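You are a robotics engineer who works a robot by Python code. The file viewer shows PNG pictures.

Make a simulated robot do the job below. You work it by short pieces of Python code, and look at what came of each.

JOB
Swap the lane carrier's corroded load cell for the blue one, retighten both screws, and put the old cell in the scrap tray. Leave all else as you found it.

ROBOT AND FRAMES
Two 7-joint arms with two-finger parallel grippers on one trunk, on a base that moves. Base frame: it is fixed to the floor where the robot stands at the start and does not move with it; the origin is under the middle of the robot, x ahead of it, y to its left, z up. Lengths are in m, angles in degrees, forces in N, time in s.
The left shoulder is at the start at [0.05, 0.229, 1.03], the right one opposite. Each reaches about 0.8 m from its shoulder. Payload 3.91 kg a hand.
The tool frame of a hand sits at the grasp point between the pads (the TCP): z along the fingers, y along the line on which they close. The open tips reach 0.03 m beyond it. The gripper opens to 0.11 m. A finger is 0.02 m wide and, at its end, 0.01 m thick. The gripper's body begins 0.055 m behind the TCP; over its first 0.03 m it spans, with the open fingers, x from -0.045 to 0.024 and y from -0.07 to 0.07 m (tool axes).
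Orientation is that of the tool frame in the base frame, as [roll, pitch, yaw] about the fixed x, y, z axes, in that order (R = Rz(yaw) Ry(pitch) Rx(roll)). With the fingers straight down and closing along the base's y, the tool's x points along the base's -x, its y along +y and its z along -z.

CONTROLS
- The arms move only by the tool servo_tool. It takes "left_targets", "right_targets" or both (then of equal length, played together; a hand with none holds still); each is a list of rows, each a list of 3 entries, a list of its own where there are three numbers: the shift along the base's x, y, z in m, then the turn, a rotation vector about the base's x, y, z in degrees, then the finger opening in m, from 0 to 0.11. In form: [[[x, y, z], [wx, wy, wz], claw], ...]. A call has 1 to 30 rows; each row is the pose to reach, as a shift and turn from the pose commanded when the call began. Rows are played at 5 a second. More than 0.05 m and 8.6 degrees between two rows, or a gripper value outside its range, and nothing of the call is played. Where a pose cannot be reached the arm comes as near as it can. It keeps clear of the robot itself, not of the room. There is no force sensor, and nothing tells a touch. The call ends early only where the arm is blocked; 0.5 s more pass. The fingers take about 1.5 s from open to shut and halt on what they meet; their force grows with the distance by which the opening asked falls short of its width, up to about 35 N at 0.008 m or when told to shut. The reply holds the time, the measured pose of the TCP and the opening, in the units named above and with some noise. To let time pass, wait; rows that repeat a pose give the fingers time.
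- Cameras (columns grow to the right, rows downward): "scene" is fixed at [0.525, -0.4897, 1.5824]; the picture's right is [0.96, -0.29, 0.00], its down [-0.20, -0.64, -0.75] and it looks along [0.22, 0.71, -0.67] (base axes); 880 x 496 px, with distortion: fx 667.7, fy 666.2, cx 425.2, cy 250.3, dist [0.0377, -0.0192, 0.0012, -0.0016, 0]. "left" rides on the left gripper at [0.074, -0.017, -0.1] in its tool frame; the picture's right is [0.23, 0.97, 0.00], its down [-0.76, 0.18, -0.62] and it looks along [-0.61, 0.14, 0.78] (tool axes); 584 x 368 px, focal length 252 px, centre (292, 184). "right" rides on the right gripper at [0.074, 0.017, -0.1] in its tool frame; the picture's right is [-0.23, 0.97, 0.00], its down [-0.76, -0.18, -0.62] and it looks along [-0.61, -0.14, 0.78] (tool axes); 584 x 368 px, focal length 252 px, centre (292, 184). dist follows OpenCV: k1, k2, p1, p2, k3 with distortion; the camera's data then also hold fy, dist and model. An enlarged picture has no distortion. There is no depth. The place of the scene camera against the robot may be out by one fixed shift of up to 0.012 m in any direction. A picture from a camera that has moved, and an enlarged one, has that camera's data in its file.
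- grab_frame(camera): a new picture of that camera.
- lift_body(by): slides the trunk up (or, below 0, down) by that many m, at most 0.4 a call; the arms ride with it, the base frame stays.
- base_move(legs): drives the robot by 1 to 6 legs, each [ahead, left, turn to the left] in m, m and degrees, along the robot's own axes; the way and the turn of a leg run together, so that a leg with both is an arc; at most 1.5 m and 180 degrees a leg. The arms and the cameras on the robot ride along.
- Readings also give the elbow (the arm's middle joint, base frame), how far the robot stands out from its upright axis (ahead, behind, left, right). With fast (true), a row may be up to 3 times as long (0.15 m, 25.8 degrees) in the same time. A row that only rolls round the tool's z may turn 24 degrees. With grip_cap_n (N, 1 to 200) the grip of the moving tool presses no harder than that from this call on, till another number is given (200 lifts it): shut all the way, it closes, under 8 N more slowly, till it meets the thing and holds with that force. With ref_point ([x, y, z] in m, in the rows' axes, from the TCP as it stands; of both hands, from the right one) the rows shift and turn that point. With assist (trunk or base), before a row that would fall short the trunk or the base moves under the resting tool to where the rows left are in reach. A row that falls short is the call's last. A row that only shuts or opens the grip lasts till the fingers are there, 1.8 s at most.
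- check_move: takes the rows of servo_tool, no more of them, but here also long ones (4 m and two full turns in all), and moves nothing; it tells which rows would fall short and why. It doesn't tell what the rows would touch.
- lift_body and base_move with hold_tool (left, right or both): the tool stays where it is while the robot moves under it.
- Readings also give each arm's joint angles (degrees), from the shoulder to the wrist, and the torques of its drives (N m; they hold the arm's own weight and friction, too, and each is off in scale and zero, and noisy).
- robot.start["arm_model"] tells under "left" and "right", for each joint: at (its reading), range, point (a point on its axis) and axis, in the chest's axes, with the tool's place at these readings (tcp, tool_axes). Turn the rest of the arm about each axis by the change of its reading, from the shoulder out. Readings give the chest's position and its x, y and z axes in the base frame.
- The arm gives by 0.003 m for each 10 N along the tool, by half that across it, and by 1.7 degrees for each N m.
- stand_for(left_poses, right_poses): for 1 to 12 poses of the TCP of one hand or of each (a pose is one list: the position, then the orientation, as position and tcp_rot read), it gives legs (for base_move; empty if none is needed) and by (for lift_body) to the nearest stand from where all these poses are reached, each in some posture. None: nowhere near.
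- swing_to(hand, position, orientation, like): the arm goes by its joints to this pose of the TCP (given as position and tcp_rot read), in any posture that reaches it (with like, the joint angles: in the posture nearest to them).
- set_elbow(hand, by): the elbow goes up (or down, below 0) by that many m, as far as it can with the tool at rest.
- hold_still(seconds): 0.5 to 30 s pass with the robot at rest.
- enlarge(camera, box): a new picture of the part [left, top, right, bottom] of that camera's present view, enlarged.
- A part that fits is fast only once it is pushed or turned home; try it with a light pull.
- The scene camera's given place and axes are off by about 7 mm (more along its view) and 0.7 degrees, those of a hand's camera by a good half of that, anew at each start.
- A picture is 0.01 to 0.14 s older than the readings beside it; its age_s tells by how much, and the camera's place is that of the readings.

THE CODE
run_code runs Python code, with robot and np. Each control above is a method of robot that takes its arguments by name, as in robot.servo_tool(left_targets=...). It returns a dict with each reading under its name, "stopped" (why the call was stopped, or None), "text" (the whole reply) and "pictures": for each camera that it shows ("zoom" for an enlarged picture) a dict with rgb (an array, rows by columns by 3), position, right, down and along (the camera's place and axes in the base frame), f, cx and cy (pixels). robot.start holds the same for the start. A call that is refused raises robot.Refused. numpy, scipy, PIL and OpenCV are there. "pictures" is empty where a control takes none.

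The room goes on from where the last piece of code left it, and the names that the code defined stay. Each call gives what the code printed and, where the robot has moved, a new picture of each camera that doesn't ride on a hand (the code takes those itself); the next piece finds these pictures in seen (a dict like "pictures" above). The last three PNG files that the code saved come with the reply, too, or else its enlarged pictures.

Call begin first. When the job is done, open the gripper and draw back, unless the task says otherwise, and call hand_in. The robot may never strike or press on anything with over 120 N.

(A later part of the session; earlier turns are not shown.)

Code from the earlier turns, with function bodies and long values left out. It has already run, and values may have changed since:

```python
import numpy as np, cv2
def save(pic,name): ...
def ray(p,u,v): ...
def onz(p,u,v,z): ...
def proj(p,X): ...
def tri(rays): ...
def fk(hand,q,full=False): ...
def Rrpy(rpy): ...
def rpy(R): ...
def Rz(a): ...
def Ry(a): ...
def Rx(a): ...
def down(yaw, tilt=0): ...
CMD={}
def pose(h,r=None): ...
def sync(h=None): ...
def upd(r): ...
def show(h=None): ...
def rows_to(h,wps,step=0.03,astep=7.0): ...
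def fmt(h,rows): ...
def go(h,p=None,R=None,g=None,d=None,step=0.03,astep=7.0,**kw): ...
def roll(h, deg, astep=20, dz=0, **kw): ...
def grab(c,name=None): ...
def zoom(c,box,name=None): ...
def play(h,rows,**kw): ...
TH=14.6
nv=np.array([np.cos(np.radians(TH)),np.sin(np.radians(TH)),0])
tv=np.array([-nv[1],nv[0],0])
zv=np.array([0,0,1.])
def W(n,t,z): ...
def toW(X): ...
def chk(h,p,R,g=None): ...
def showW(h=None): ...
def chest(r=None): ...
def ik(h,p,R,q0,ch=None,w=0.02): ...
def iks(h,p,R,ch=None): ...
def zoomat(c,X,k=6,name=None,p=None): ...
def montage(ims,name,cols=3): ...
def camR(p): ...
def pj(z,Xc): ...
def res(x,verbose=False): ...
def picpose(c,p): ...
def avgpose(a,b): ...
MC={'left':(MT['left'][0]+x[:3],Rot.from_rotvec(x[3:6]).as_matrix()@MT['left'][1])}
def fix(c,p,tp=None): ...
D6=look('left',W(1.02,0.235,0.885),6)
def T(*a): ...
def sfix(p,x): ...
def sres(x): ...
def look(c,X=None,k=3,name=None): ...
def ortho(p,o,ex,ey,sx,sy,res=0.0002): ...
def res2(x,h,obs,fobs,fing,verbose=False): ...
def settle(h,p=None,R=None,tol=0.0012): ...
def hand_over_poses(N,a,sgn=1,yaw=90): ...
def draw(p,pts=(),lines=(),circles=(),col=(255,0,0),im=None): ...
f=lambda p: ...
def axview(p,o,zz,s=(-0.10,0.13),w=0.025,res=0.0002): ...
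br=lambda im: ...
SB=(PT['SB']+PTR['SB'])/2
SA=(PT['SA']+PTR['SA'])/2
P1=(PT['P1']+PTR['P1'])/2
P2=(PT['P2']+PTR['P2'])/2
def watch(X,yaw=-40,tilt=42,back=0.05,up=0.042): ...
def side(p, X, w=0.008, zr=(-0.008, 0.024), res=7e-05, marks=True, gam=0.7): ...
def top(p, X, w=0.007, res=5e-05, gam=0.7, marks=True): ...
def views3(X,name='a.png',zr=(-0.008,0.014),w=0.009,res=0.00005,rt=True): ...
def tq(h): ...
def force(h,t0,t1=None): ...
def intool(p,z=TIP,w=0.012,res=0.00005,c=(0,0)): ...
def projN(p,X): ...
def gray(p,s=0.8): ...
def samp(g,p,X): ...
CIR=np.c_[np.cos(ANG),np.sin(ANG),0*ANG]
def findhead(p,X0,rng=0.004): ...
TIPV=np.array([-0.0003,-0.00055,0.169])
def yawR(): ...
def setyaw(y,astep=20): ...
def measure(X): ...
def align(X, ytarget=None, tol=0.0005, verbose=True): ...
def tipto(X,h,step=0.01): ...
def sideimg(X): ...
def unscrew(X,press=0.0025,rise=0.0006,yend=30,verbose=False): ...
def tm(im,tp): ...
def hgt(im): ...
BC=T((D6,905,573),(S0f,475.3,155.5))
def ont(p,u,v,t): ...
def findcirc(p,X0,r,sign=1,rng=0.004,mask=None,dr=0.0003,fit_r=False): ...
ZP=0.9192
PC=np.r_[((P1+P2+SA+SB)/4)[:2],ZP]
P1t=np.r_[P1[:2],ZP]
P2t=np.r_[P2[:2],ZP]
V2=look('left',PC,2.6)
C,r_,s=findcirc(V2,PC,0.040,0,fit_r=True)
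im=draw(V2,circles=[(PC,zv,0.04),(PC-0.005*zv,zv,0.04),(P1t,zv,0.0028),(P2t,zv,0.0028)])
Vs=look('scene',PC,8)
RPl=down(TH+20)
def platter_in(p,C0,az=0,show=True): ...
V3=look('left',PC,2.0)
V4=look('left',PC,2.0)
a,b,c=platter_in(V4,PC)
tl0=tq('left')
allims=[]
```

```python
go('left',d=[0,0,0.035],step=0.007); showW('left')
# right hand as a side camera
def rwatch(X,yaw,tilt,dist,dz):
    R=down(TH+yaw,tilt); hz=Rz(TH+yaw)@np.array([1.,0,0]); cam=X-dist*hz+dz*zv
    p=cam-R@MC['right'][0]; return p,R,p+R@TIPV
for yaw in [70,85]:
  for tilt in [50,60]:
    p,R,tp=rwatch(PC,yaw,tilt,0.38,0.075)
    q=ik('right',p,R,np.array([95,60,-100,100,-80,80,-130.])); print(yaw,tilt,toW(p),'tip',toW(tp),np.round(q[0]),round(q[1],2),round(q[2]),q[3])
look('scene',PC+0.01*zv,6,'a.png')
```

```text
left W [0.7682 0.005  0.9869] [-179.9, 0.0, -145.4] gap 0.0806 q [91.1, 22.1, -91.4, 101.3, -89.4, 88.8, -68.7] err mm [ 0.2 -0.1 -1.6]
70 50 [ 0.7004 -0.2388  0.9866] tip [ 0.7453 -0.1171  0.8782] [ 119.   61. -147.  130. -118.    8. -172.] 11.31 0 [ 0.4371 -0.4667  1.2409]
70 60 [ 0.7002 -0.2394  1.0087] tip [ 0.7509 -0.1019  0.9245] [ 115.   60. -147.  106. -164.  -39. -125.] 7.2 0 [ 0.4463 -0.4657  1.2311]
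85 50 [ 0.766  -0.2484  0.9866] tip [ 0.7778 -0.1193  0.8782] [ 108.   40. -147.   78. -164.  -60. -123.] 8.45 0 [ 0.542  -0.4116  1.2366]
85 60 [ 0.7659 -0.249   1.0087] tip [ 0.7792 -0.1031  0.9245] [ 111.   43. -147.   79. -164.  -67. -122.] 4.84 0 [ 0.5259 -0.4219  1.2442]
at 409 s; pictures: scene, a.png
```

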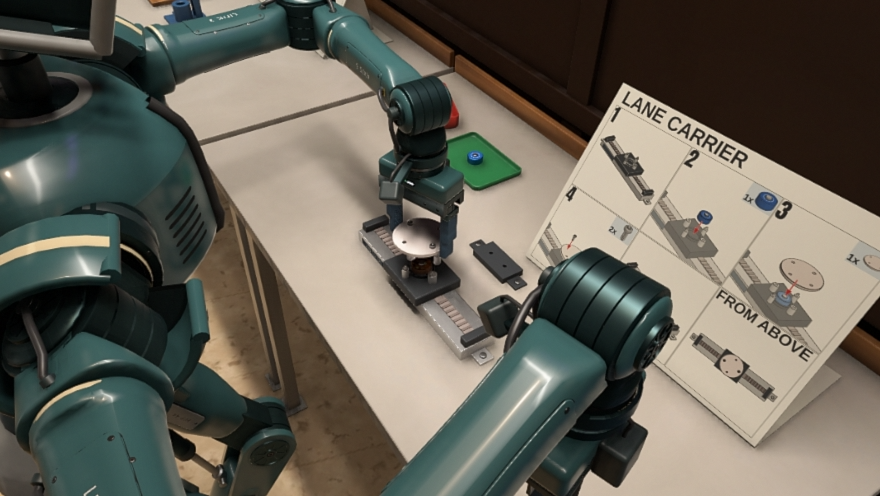

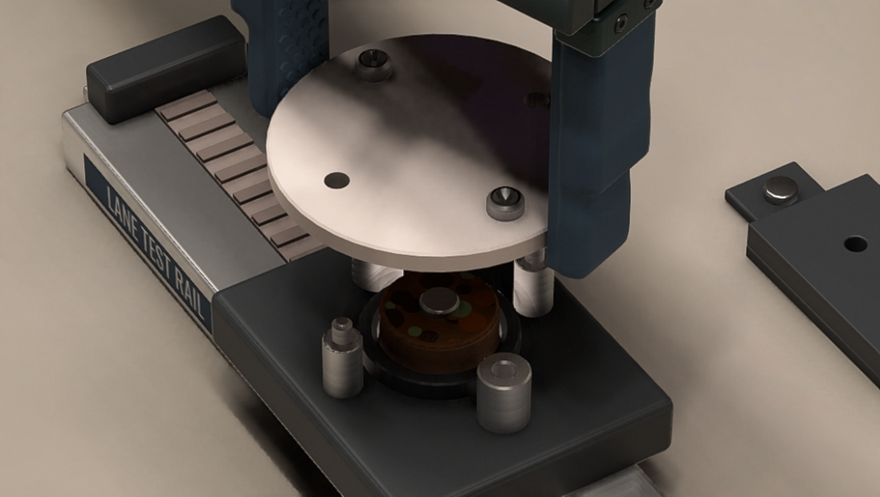

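```python
PB=W(0.899,-0.003,0.8717); RPb=down(TH-50)
chk('left',PB+zv*0.10,RPb)
go('left',np.r_[CMD['left'][0][:2],0.99],down(TH-20),astep=5)
go('left',np.r_[PB[:2],0.97],down(TH-35),step=0.015,astep=4)
go('left',np.r_[PB[:2],0.925],RPb,step=0.008,astep=4); upd(robot.hold_still(seconds=.5)); showW('left')
V5=look('left'); P,R=V5['tcp']; C=P+R@np.array([0,0,0.0206]); V6=look('left',C,2); a,b,c=platter_in(V6,C,-70); print(toW(c))
montage([V5,V6],'a.png',2); look('scene',PB+0.02*zv,5,'b.png')
```

```text
every row is in reach
left W [ 0.8991 -0.0025  0.9245] [-179.9, 0.3, 144.8] gap 0.0806 q [84.6, 13.7, -93.3, 66.3, -93.1, 83.4, -164.6] err mm [ 0.1  0.5 -0.5]
holes mid in tool [-1.21 -0.25 20.61] rim [-0.55 -0.3  20.6 ] dist 56.92 az -69.17 [0.3  0.3  0.19]
[ 0.9001 -0.0035  0.9034]
at 415 s; pictures: scene, a.png, b.png
```

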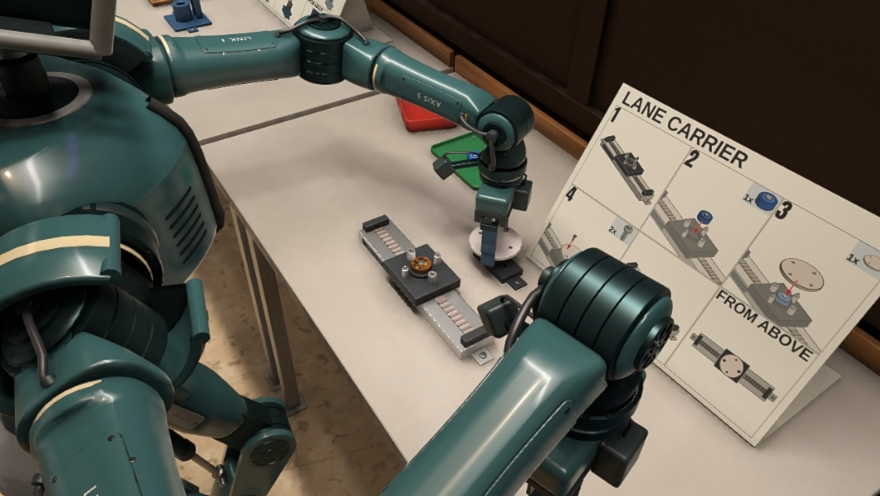

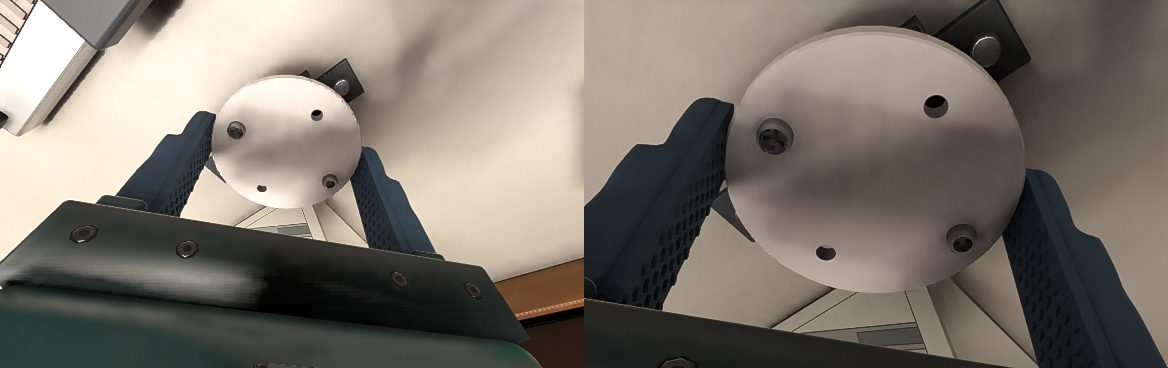

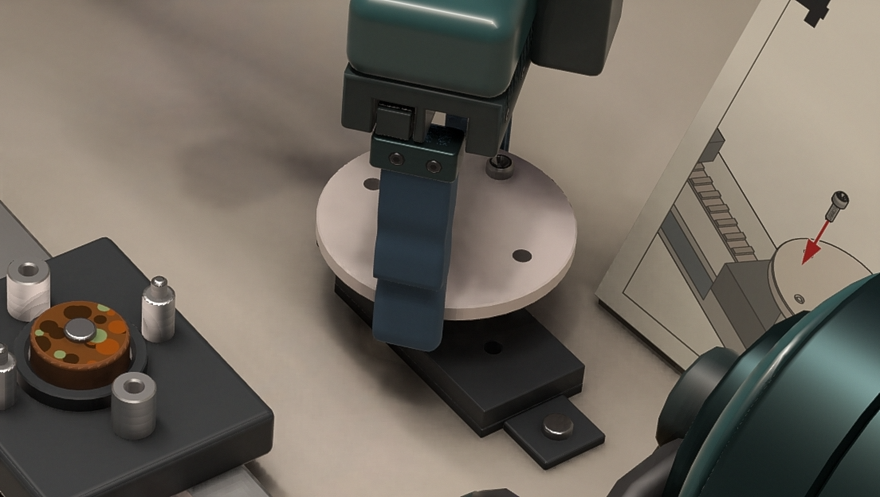

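```python
go('left',np.r_[PB[:2],0.904],step=0.005); upd(robot.hold_still(seconds=.5)); tl0=tq('left'); showW('left')
allims=[]
for z in [0.901,0.899,0.8975]:
    go('left',np.r_[PB[:2],z]); showW('left'); print(force('left',tl0))
    allims.append(look('scene',PB+0.005*zv,8)['rgb'][20:480,150:730])
P,R=pose('left'); C=P+R@np.array([0,0,0.0206]); V6=look('left',C,2); a,b,c=platter_in(V6,C,-70)
montage(allims+[V6],'a.png',2)
```

```text
left W [ 0.8989 -0.0027  0.9035] [-179.9, 0.3, 144.8] gap 0.0806 q [82.7, 13.2, -94.1, 65.2, -94.2, 81.5, -165.0] err mm [-0.1  0.3 -0.5]
left W [ 0.8988 -0.0022  0.9014] [-179.9, 0.3, 144.8] gap 0.0806 q [82.5, 13.2, -94.2, 65.0, -94.3, 81.3, -165.0] err mm [-0.2  0.8  0.4]
[ 0.5623 -0.977  -1.7904]
left W [ 0.8995 -0.0018  0.8985] [-179.9, 0.3, 144.8] gap 0.0806 q [82.3, 13.1, -94.3, 64.8, -94.4, 81.0, -165.1] err mm [ 0.5  1.2 -0.5]
[ 0.5837 -0.9539 -1.7398]
left W [ 0.8986 -0.0025  0.8979] [179.8, 0.3, 144.9] gap 0.0806 q [82.3, 13.2, -94.4, 65.1, -94.5, 81.0, -164.9] err mm [-0.4  0.5  0.4]
[ 0.5446 -0.7045 -3.8857]
holes mid in tool [-0.84 -0.35 20.75] rim [-0.62 -0.26 20.75] dist 56.25 az -69.48 [0.3  0.3  0.23]
at 419 s; pictures: scene, a.png
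```

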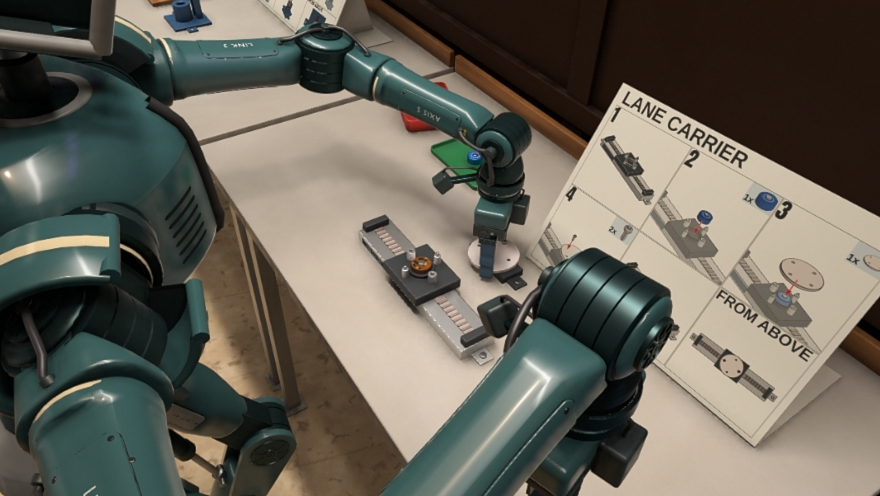

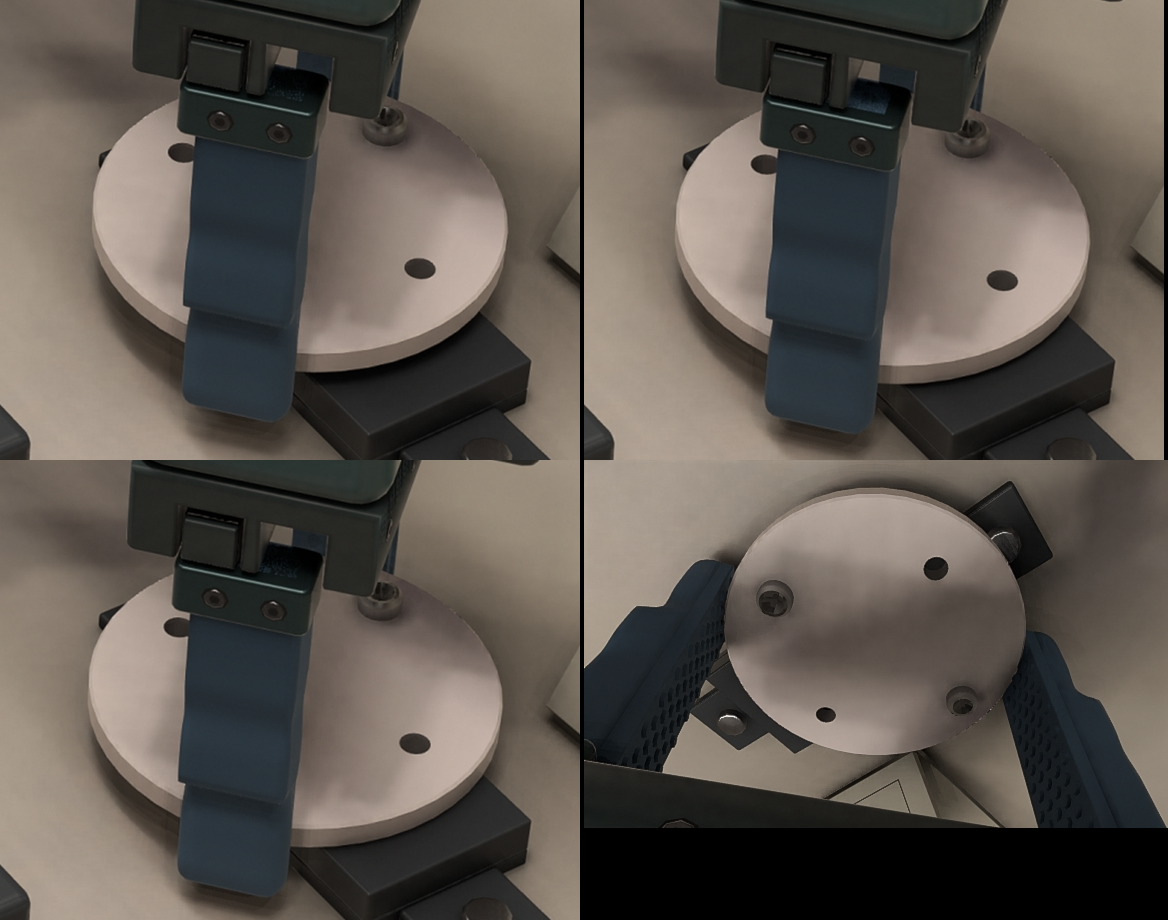

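```python
CMD_block=(CMD['left'][0].copy(),CMD['left'][1].copy())
go('left',g=0.096); upd(robot.hold_still(seconds=.5))
go('left',d=[0,0,0.04],step=0.008); V7=look('left',PB+0.005*zv,2.3); PBt=PB+0.005*zv; a,b,c=platter_in(V7,PBt,-70); print(toW(c))
go('left',d=[0,0,0.05]); 
go('left',np.r_[PC[:2],0.985],down(TH+45),g=0.06); upd(robot.hold_still(seconds=.5)); showW('left')
C1=look('left',PC-0.01*zv,3)
go('left',np.r_[PC[:2],0.985],down(TH+135)); upd(robot.hold_still(seconds=.5)); showW('left')
C2=look('left',PC-0.01*zv,3)
C3=look('scene',PC-0.01*zv,10,'b.png')
montage([V7,C1,C2],'a.png',3)
```

```text
holes mid in tool [ 0.76 -0.31 59.18] rim [ 0.88 -0.1  59.18] dist 56.19 az -69.58 [0.3  0.3  0.23]
[ 0.8994 -0.0032  0.8767]
left W [0.7713 0.0044 0.9834] [-179.8, -0.1, -120.2] gap 0.0606 q [90.5, 22.1, -91.6, 100.5, -89.9, 88.4, -44.3] err mm [ 1.5 -0.8 -1.6]
left W [0.7696 0.0047 0.9825] [179.7, 0.1, -30.3] gap 0.0606 q [91.6, 22.0, -92.4, 100.7, -88.6, 87.8, 45.9] err mm [-0.2 -0.6 -2.5]
at 430 s; pictures: scene, b.png, a.png
```

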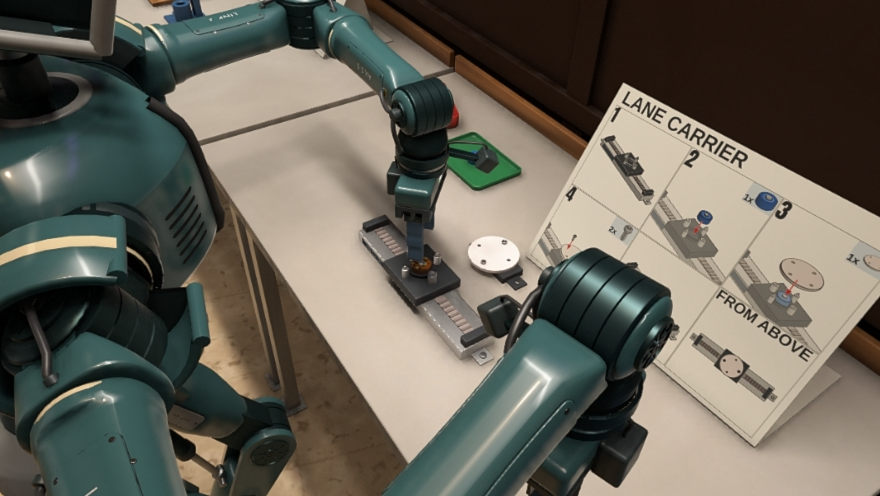

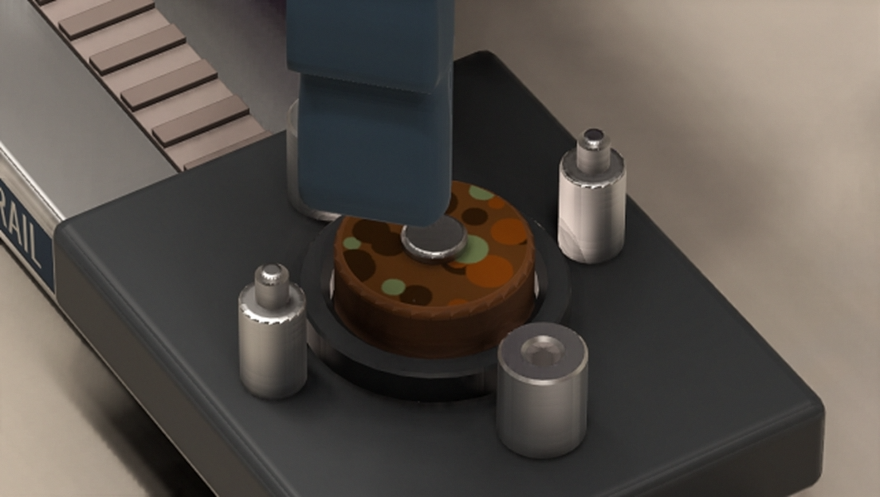

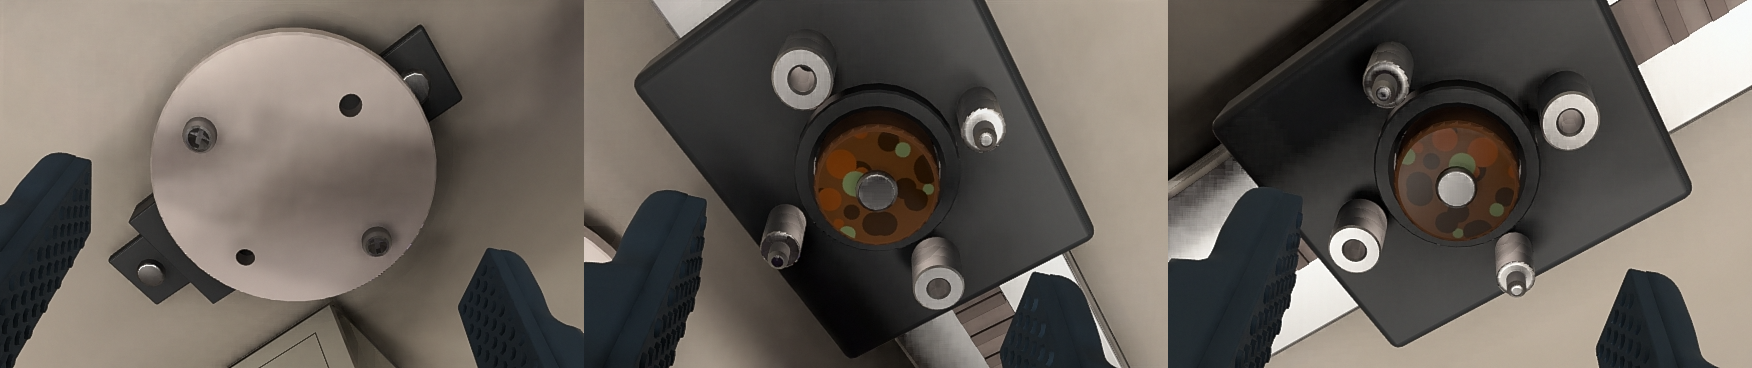

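```python
BT=T((C1,877,192),(C2,1456,188),(C3,434,236))
PoA=T((C1,802,78),(C2,1571,121),(C3,543,351)); PoB=T((C1,938,287),(C2,1356,248))
Pi1=T((C1,987,139),(C2,1517,289),(C3,271,271)); Pi2=T((C1,777,261),(C2,1384,94),(C3,594,134))
def at(X,z): return np.r_[X[:2],z]
cs=[(at(BT,0.9118),zv,0.015),(at(BT,0.9045),zv,0.020),(at(BT,0.8995),zv,0.020),(at(BT,0.9045),zv,0.016),(at(PoA,0.8995),zv,0.0065),(PoA,zv,0.0065),(at(Pi1,0.8995),zv,0.005)]
save(draw(C3,circles=cs),'b.png'); save(cv2.resize(draw(C1,circles=cs),None,fx=2,fy=2),'a.png')
```

```text
[0.7702 0.0063 0.9111] [0.17 0.11 0.08]
[ 0.7703 -0.0242  0.9123] [0.16 0.15 0.15]
[0.7701 0.0359 0.9119] [0.3 0.3]
[0.742  0.006  0.9176] [0.23 0.24 0.11]
[0.7982 0.006  0.9187] [0.08 0.11 0.08]
at 430 s; pictures: b.png, a.png
```

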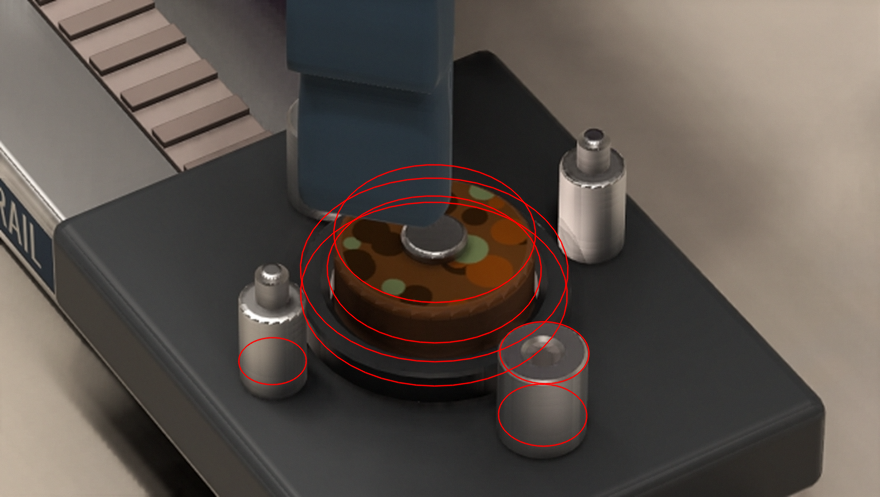

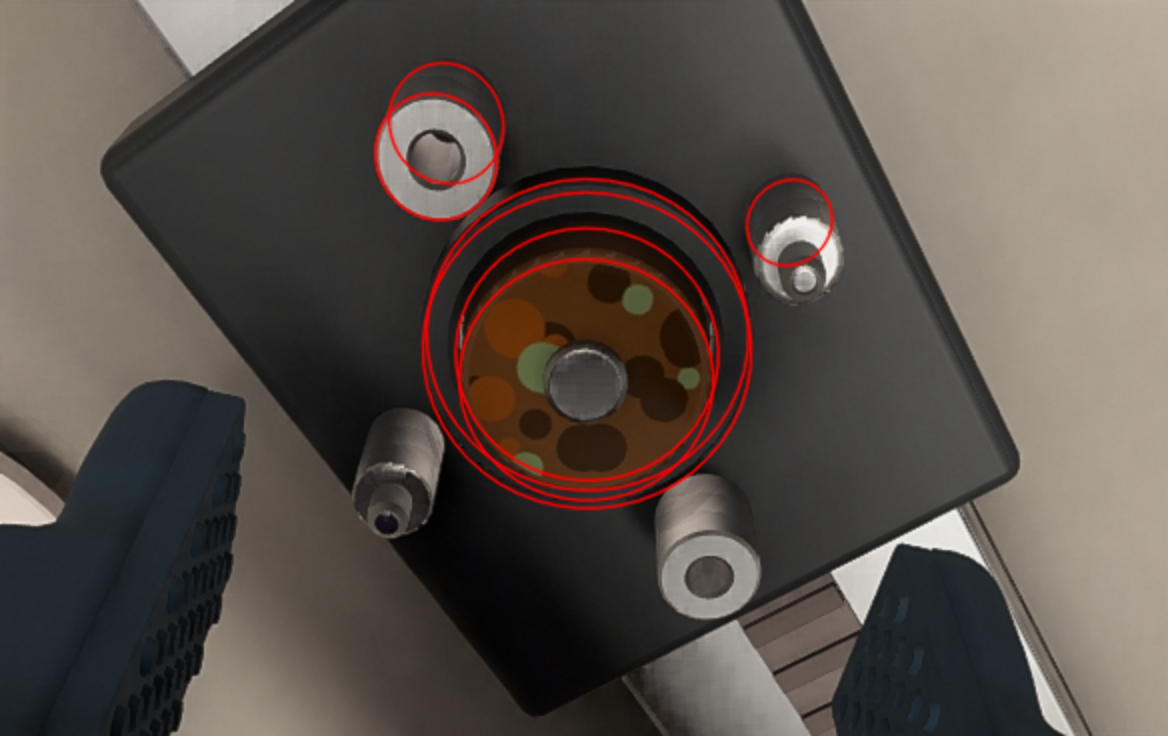

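```python
CC=at((BT+PC)/2,0.9095); RC=down(TH+45)
go('left',at(CC,0.985),RC,g=0.042)
go('left',at(CC,0.955),step=0.01); upd(robot.hold_still(seconds=.5)); showW('left')
def cell_in(p,C0):
    c,r_,s=findcirc(p,C0+0.0018*zv,0.0048,0,fit_r=True); P,R=p['tcp']; v=R.T@(c-P)
    print('button in tool',np.round(v*1000,2),round(r_*1000,2),round(s,2)); return c,v
C4=look('left',CC,3); c,v=cell_in(C4,CC)
save(draw(C4,circles=[(c,zv,0.0048),(c-0.0018*zv,zv,0.015)]),'a.png')
```

```text
left W [0.7701 0.0062 0.9525] [179.8, 0.2, -120.3] gap 0.0419 q [88.0, 21.8, -94.4, 100.1, -92.8, 85.5, -44.1] err mm [ 0.1  0.4 -2.5]
button in tool [-0.14  0.34 41.13] 4.25 0.27
at 434 s; pictures: scene, a.png
```

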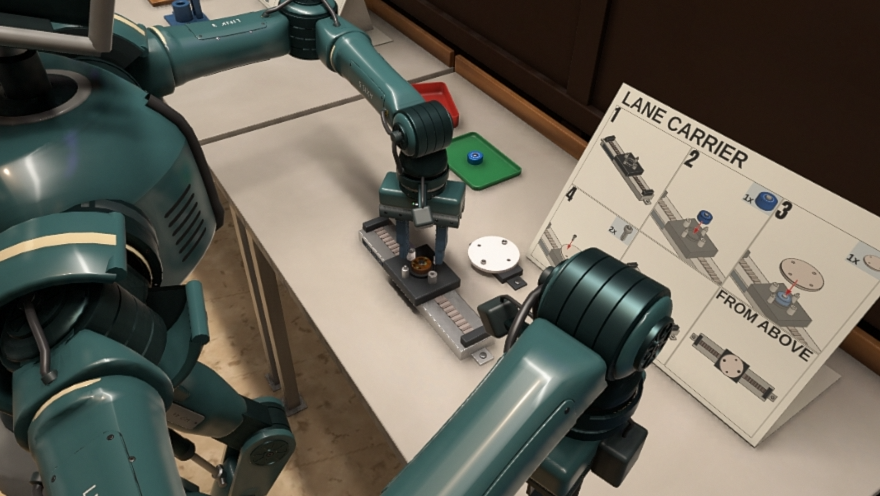

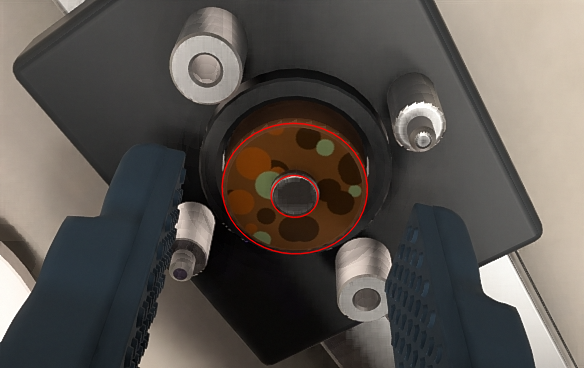

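```python
go('left',at(CC,0.9365),step=0.005); upd(robot.hold_still(seconds=.5)); showW('left')
C5=look('left',CC,3); cell_in(C5,CC); s1=look('scene',CC,9)
go('left',g=0.0,grip_cap_n=20); upd(robot.hold_still(seconds=1)); showW('left')
C6=look('left',CC,3); cell_in(C6,CC); CMD_cell=(CMD['left'][0].copy(),CMD['left'][1].copy())
go('left',d=[0,0,0.012],step=0.003); go('left',d=[0,0,0.04],step=0.01); showW('left')
C7=look('left',CC+0.052*zv,3); s2=look('scene',CC+0.02*zv,6)
montage([C5,C6,C7],'a.png',3); montage([s1,s2],'b.png',2)
```

```text
left W [0.7689 0.0044 0.9354] [179.8, 0.2, -120.3] gap 0.0419 q [86.3, 21.4, -95.6, 99.6, -94.6, 84.0, -44.0] err mm [-1.1 -1.4 -1.1]
button in tool [-1.33  0.48 23.48] 5.05 0.26
left W [0.7693 0.0045 0.9355] [179.7, 0.2, -120.3] gap 0.0287 q [86.3, 21.4, -95.6, 99.6, -94.6, 84.1, -44.0] err mm [-0.7 -1.2 -1. ]
button in tool [-1.24  0.04 23.56] 4.85 0.3
left W [0.7716 0.005  0.9857] [179.8, 0.2, -120.3] gap 0.0287 q [90.9, 22.1, -91.7, 100.5, -89.4, 88.8, -44.2] err mm [ 1.6 -0.8 -2.8]
at 440 s; pictures: scene, a.png, b.png
```

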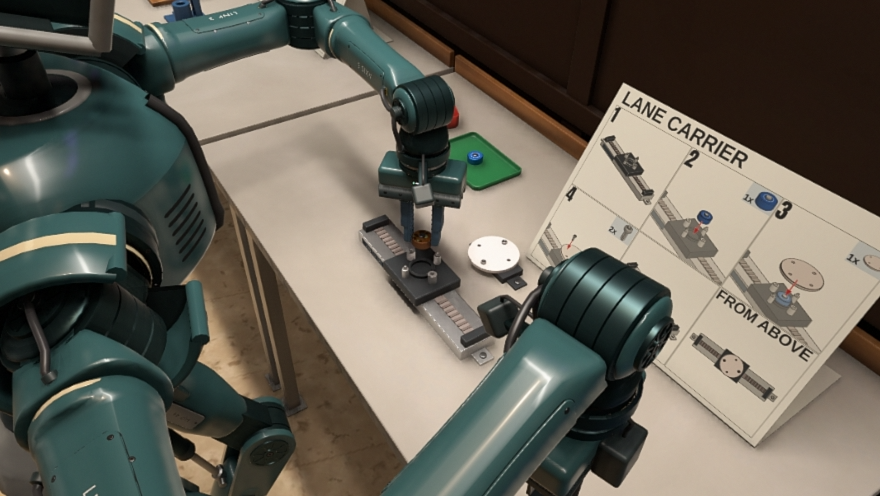

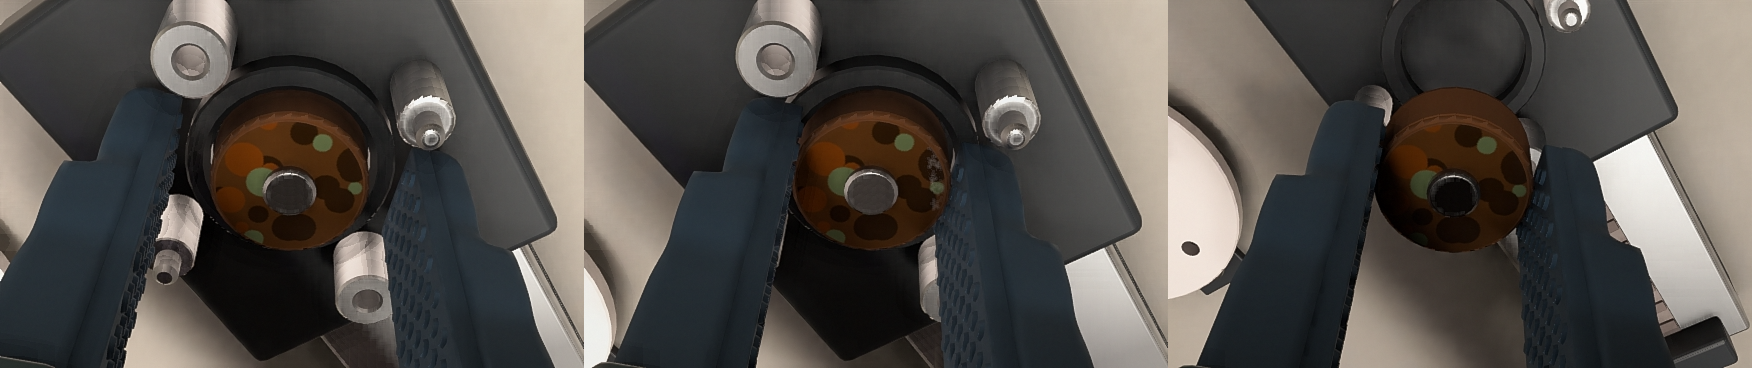

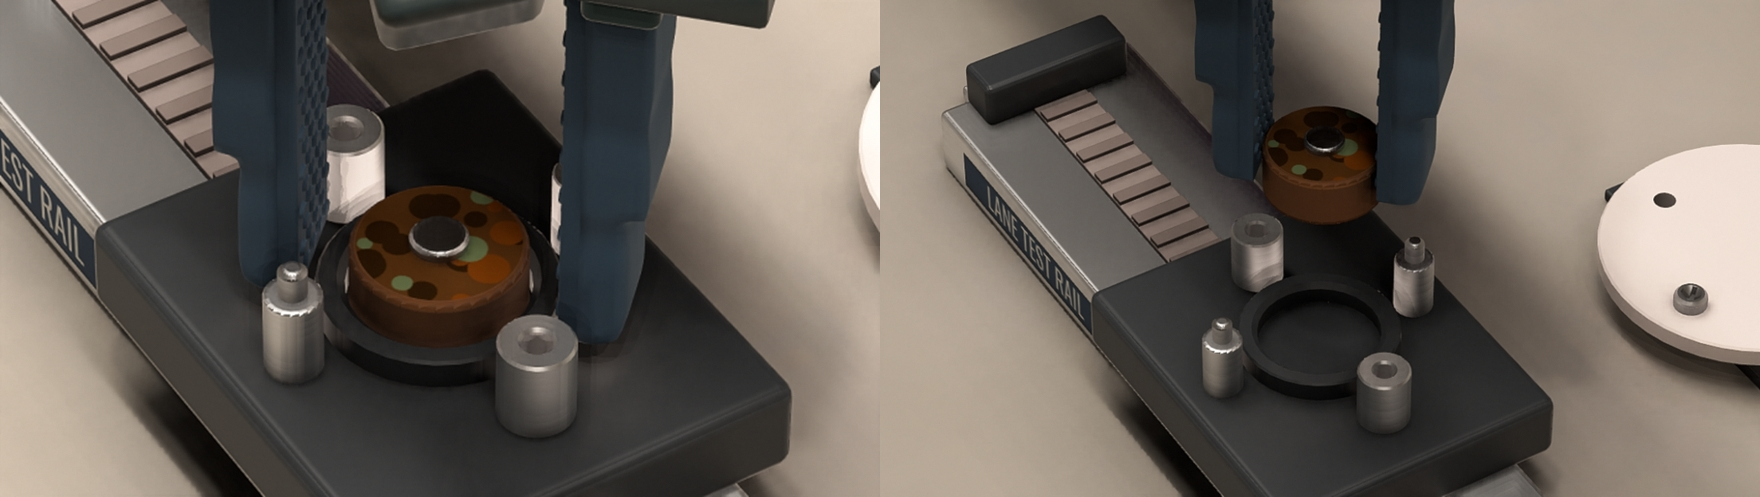

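```python
RS=down(TH+15,10)
chk('left',W(1.035,0.43,0.97),RS)
go('left',W(0.82,0.20,1.0),down(TH+25,5))
go('left',W(1.035,0.43,0.97),RS); upd(robot.hold_still(seconds=.5)); showW('left')
R1=look('left',name='a.png'); R2=look('scene',W(1.04,0.44,0.88),6,'b.png')
```

```text
every row is in reach
left W [1.0335 0.4311 0.9682] [-180.0, 10.3, -150.2] gap 0.0287 q [87.7, 50.6, -91.1, 47.3, -93.4, 77.5, -155.2] err mm [-1.5  1.1 -1.8]
at 445 s; pictures: scene, a.png, b.png
```

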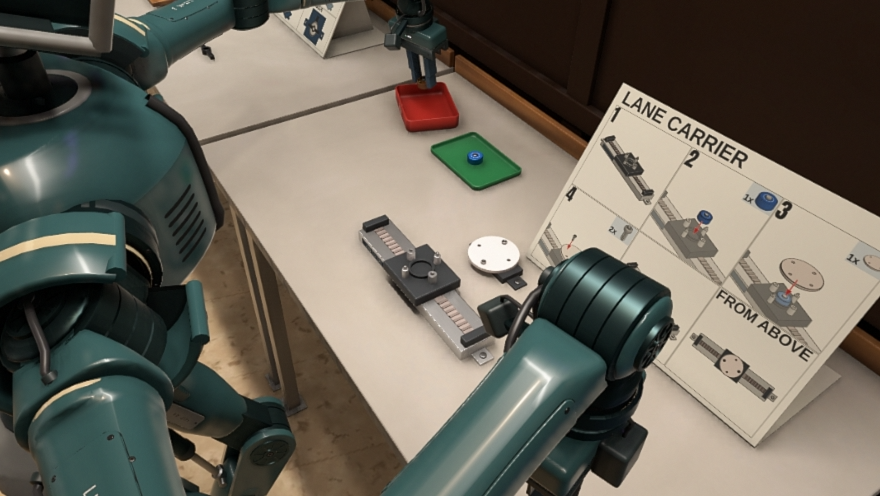

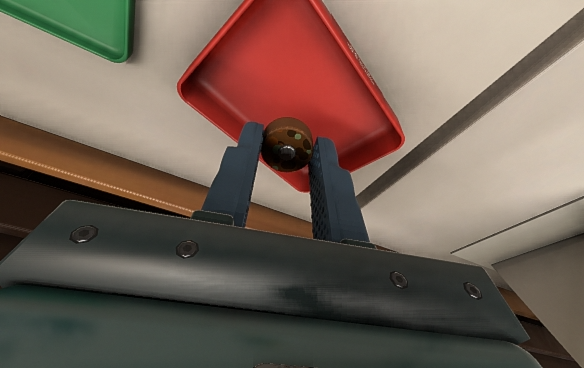

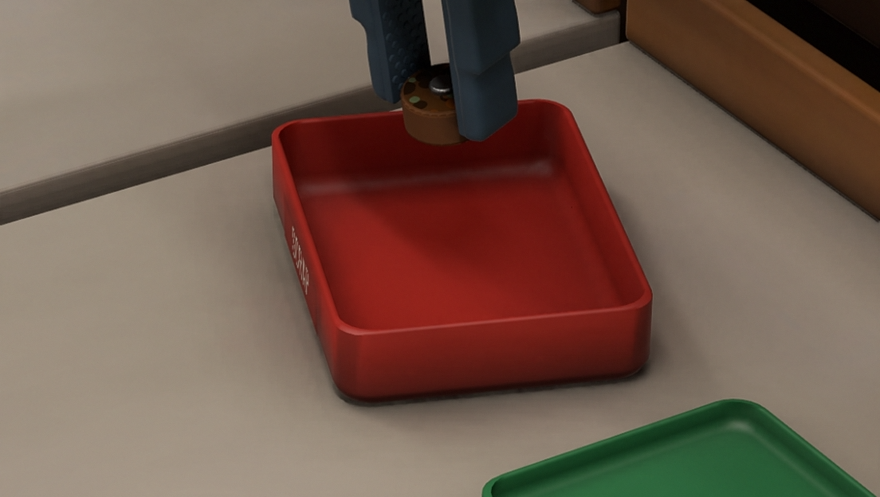

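```python
go('left',W(1.035,0.43,0.915),step=0.01); tl0=tq('left')
for z in [0.908,0.905]:
    go('left',W(1.035,0.43,z),step=0.004); showW('left'); print(force('left',tl0))
s1=look('scene',W(1.04,0.44,0.88),8)
go('left',g=0.046); upd(robot.hold_still(seconds=.5))
go('left',d=[0,0,0.07],step=0.012); s2=look('scene',W(1.04,0.44,0.88),8)
montage([s1,s2],'b.png',2)
RB=down(TH+20)
chk('left',at(BC,0.96),RB)
go('left',at(BC,0.975),RB); go('left',at(BC,0.935),step=0.01); upd(robot.hold_still(seconds=.5)); showW('left')
Bc1=look('left',BC,3,'a.png'); Bs=look('scene',BC,10,'c.png')
```

```text
left W [1.0325 0.4308 0.907 ] [-179.9, 10.3, -150.2] gap 0.0287 q [80.9, 48.2, -90.9, 43.3, -92.7, 70.8, -156.4] err mm [-2.5  0.8 -1. ]
[ 1.2763 -0.0935 -0.5533]
left W [1.0335 0.4297 0.9062] [-179.9, 10.3, -150.2] gap 0.0287 q [80.6, 47.9, -90.9, 42.9, -92.6, 70.4, -156.6] err mm [-1.5 -0.3  1.2]
[ 0.5574  0.694  -0.5108]
every row is in reach
left W [1.0322 0.2388 0.9325] [-180.0, 0.0, -145.4] gap 0.046 q [84.8, 27.3, -90.9, 37.5, -90.2, 84.4, -137.7] err mm [-0.9 -0.2 -2.5]
at 455 s; pictures: scene, b.png, a.png, c.png
```

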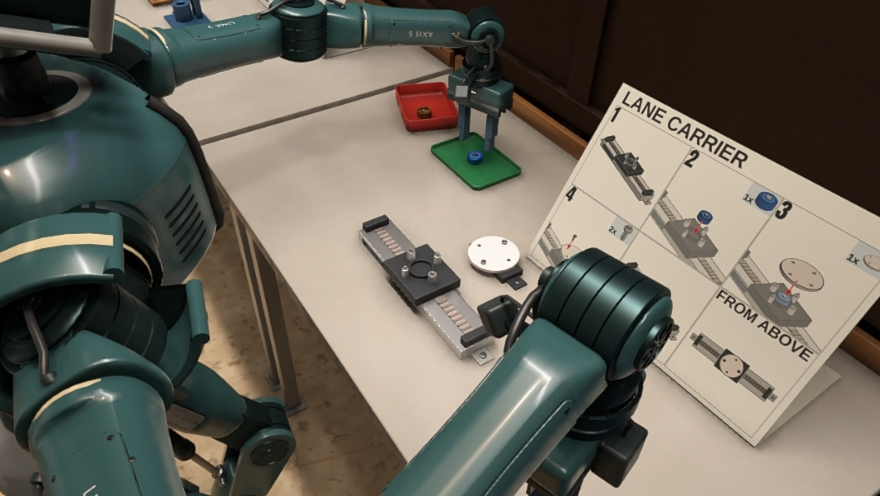

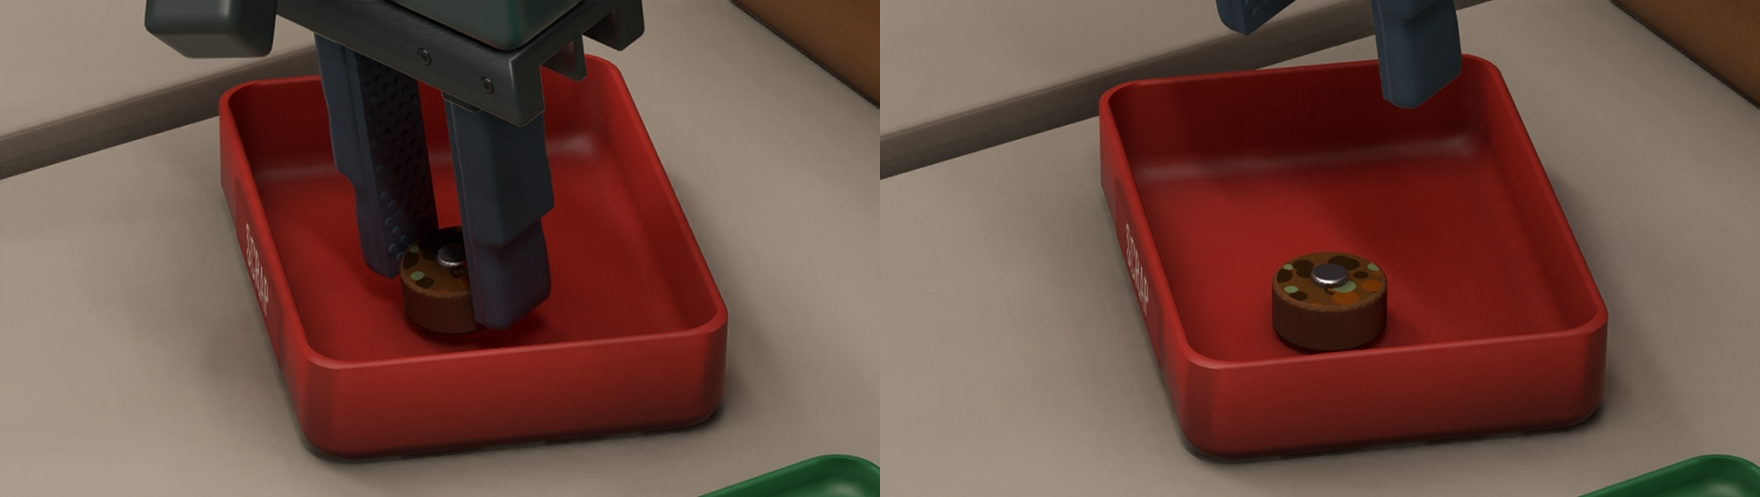

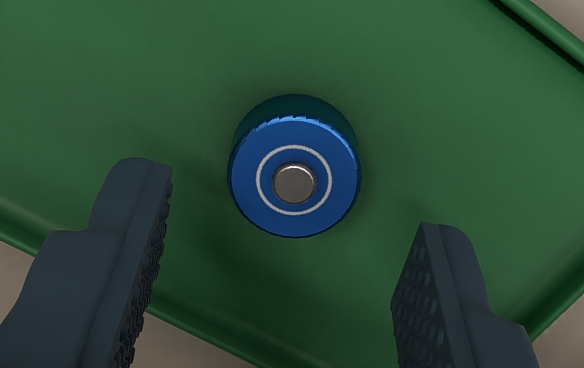

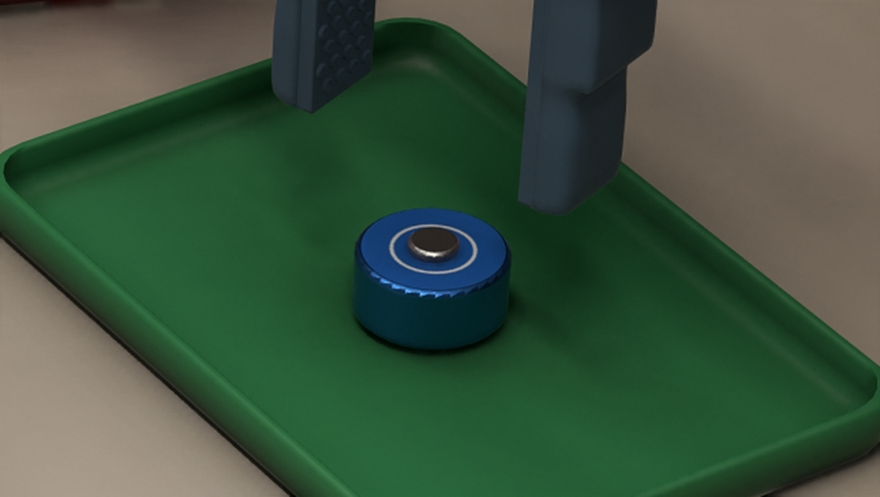

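```python
BC=T((Bc1,294,184),(Bs,433,239),(D6,905,573))
err=pose('left')[0]-CMD['left'][0]
go('left',at(BC,BC[2]+0.0228+0.0018)-err*[1,1,0]*0.5,step=0.006); upd(robot.hold_still(seconds=.5)); showW('left')
Bc2=look('left',BC,3); c,v=cell_in(Bc2,BC-0.0018*zv)
if np.linalg.norm(v[:2])>0.001:
    go('left',d=RB@np.array([v[0],v[1],0])); Bc2=look('left',BC,3); c,v=cell_in(Bc2,BC-0.0018*zv)
go('left',g=0.0,grip_cap_n=20); upd(robot.hold_still(seconds=1)); showW('left')
go('left',d=[0,0,0.03],step=0.008); showW('left')
P,R=pose('left'); Bc3=look('left',P+R[:,2]*0.025,3)
montage([Bc2,Bc3,C6],'a.png',3)
```

```text
[1.0323 0.2392 0.8794] [0.33 0.23 0.23]
left W [1.0328 0.2397 0.9023] [-180.0, 0.0, -145.5] gap 0.046 q [81.9, 25.8, -91.0, 34.3, -90.4, 81.4, -139.3] err mm [ 0.   0.4 -1.7]
button in tool [ 1.47 -0.18 22.92] 4.25 0.25
button in tool [ 0.09  0.7  23.85] 4.3 0.27
left W [1.033  0.2386 0.9036] [179.9, 0.0, -145.2] gap 0.0287 q [81.9, 25.9, -91.0, 34.6, -90.5, 81.5, -138.7] err mm [ 1.6 -0.1 -0.4]
left W [1.0314 0.2393 0.9323] [179.9, 0.0, -145.2] gap 0.0287 q [84.7, 27.5, -90.8, 37.7, -90.4, 84.4, -137.3] err mm [ 0.   0.7 -1.7]
at 461 s; pictures: scene, a.png
```

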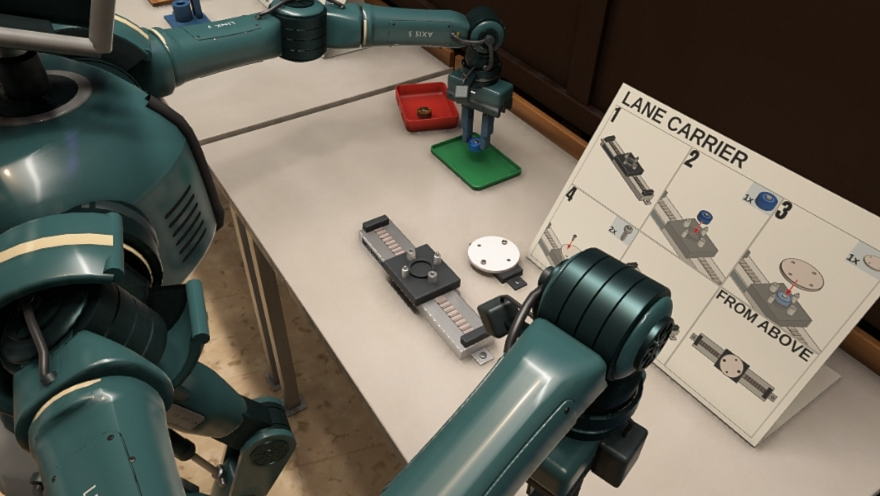

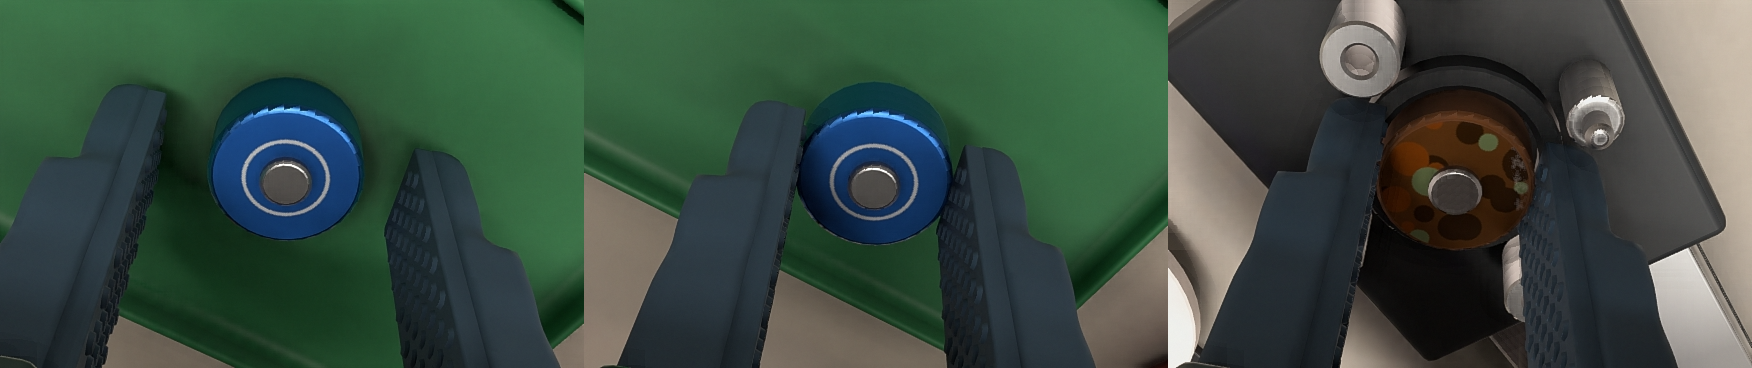

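```python
go('left',d=[0,0,0.06]); go('left',at(CC,0.99),RC,step=0.025)
go('left',at(CC,0.949),step=0.008); upd(robot.hold_still(seconds=.5)); showW('left')
def cell_check():
    p=look('left',CC+0.005*zv,2.6); P,R=p['tcp']
    c,r_,s=findcirc(p,P+R[:,2]*0.0262,0.0083,0,fit_r=True,dr=0.0004)
    c,r_,s=findcirc(p,P+R[:,2]*0.0262,0.015,0,fit_r=False)
    pa,_,s1=findcirc(p,PoA,0.003,1,fit_r=True)
    dcam=p['position']-CC; dcam[2]=0; dcam/=np.linalg.norm(dcam)
    rg,r2,s2=findcirc(p,at(CC,0.9025),0.020,0,mask=CIR@dcam>0.2,rng=0.003)
    ring=pa+(BT-PoA)*[1,1,0]
    print('cell in tool',np.round(R.T@(c-P)*1000,2),round(s,2),'cell-ring(post)',np.round(toW(c-ring)*1000,2),round(s1,2),'cell-ring(ring)',np.round(toW(c-rg)*1000,2),round(s2,2))
    return p,c,ring,draw(p,circles=[(c,zv,0.015),(pa,zv,0.003),(pa,zv,0.0065),(at(ring,0.9025),zv,0.020),(at(ring,0.9025),zv,0.016)])
p,c,ring,im=cell_check(); save(cv2.resize(im,None,fx=1.5,fy=1.5),'a.png'); look('scene',CC,10,'b.png')
```

```text
left W [0.7688 0.0043 0.9452] [179.9, 0.1, -120.3] gap 0.0287 q [88.2, 21.6, -95.3, 100.0, -92.6, 84.5, -44.0] err mm [-1.2 -1.4 -3.8]
cell in tool [-0.3  -0.52 26.2 ] 0.24 cell-ring(post) [ 0.61 -1.59  6.43] 0.4 cell-ring(ring) [ 1.22 -0.49 16.19] 0.27
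at 467 s; pictures: scene, a.png, b.png
```

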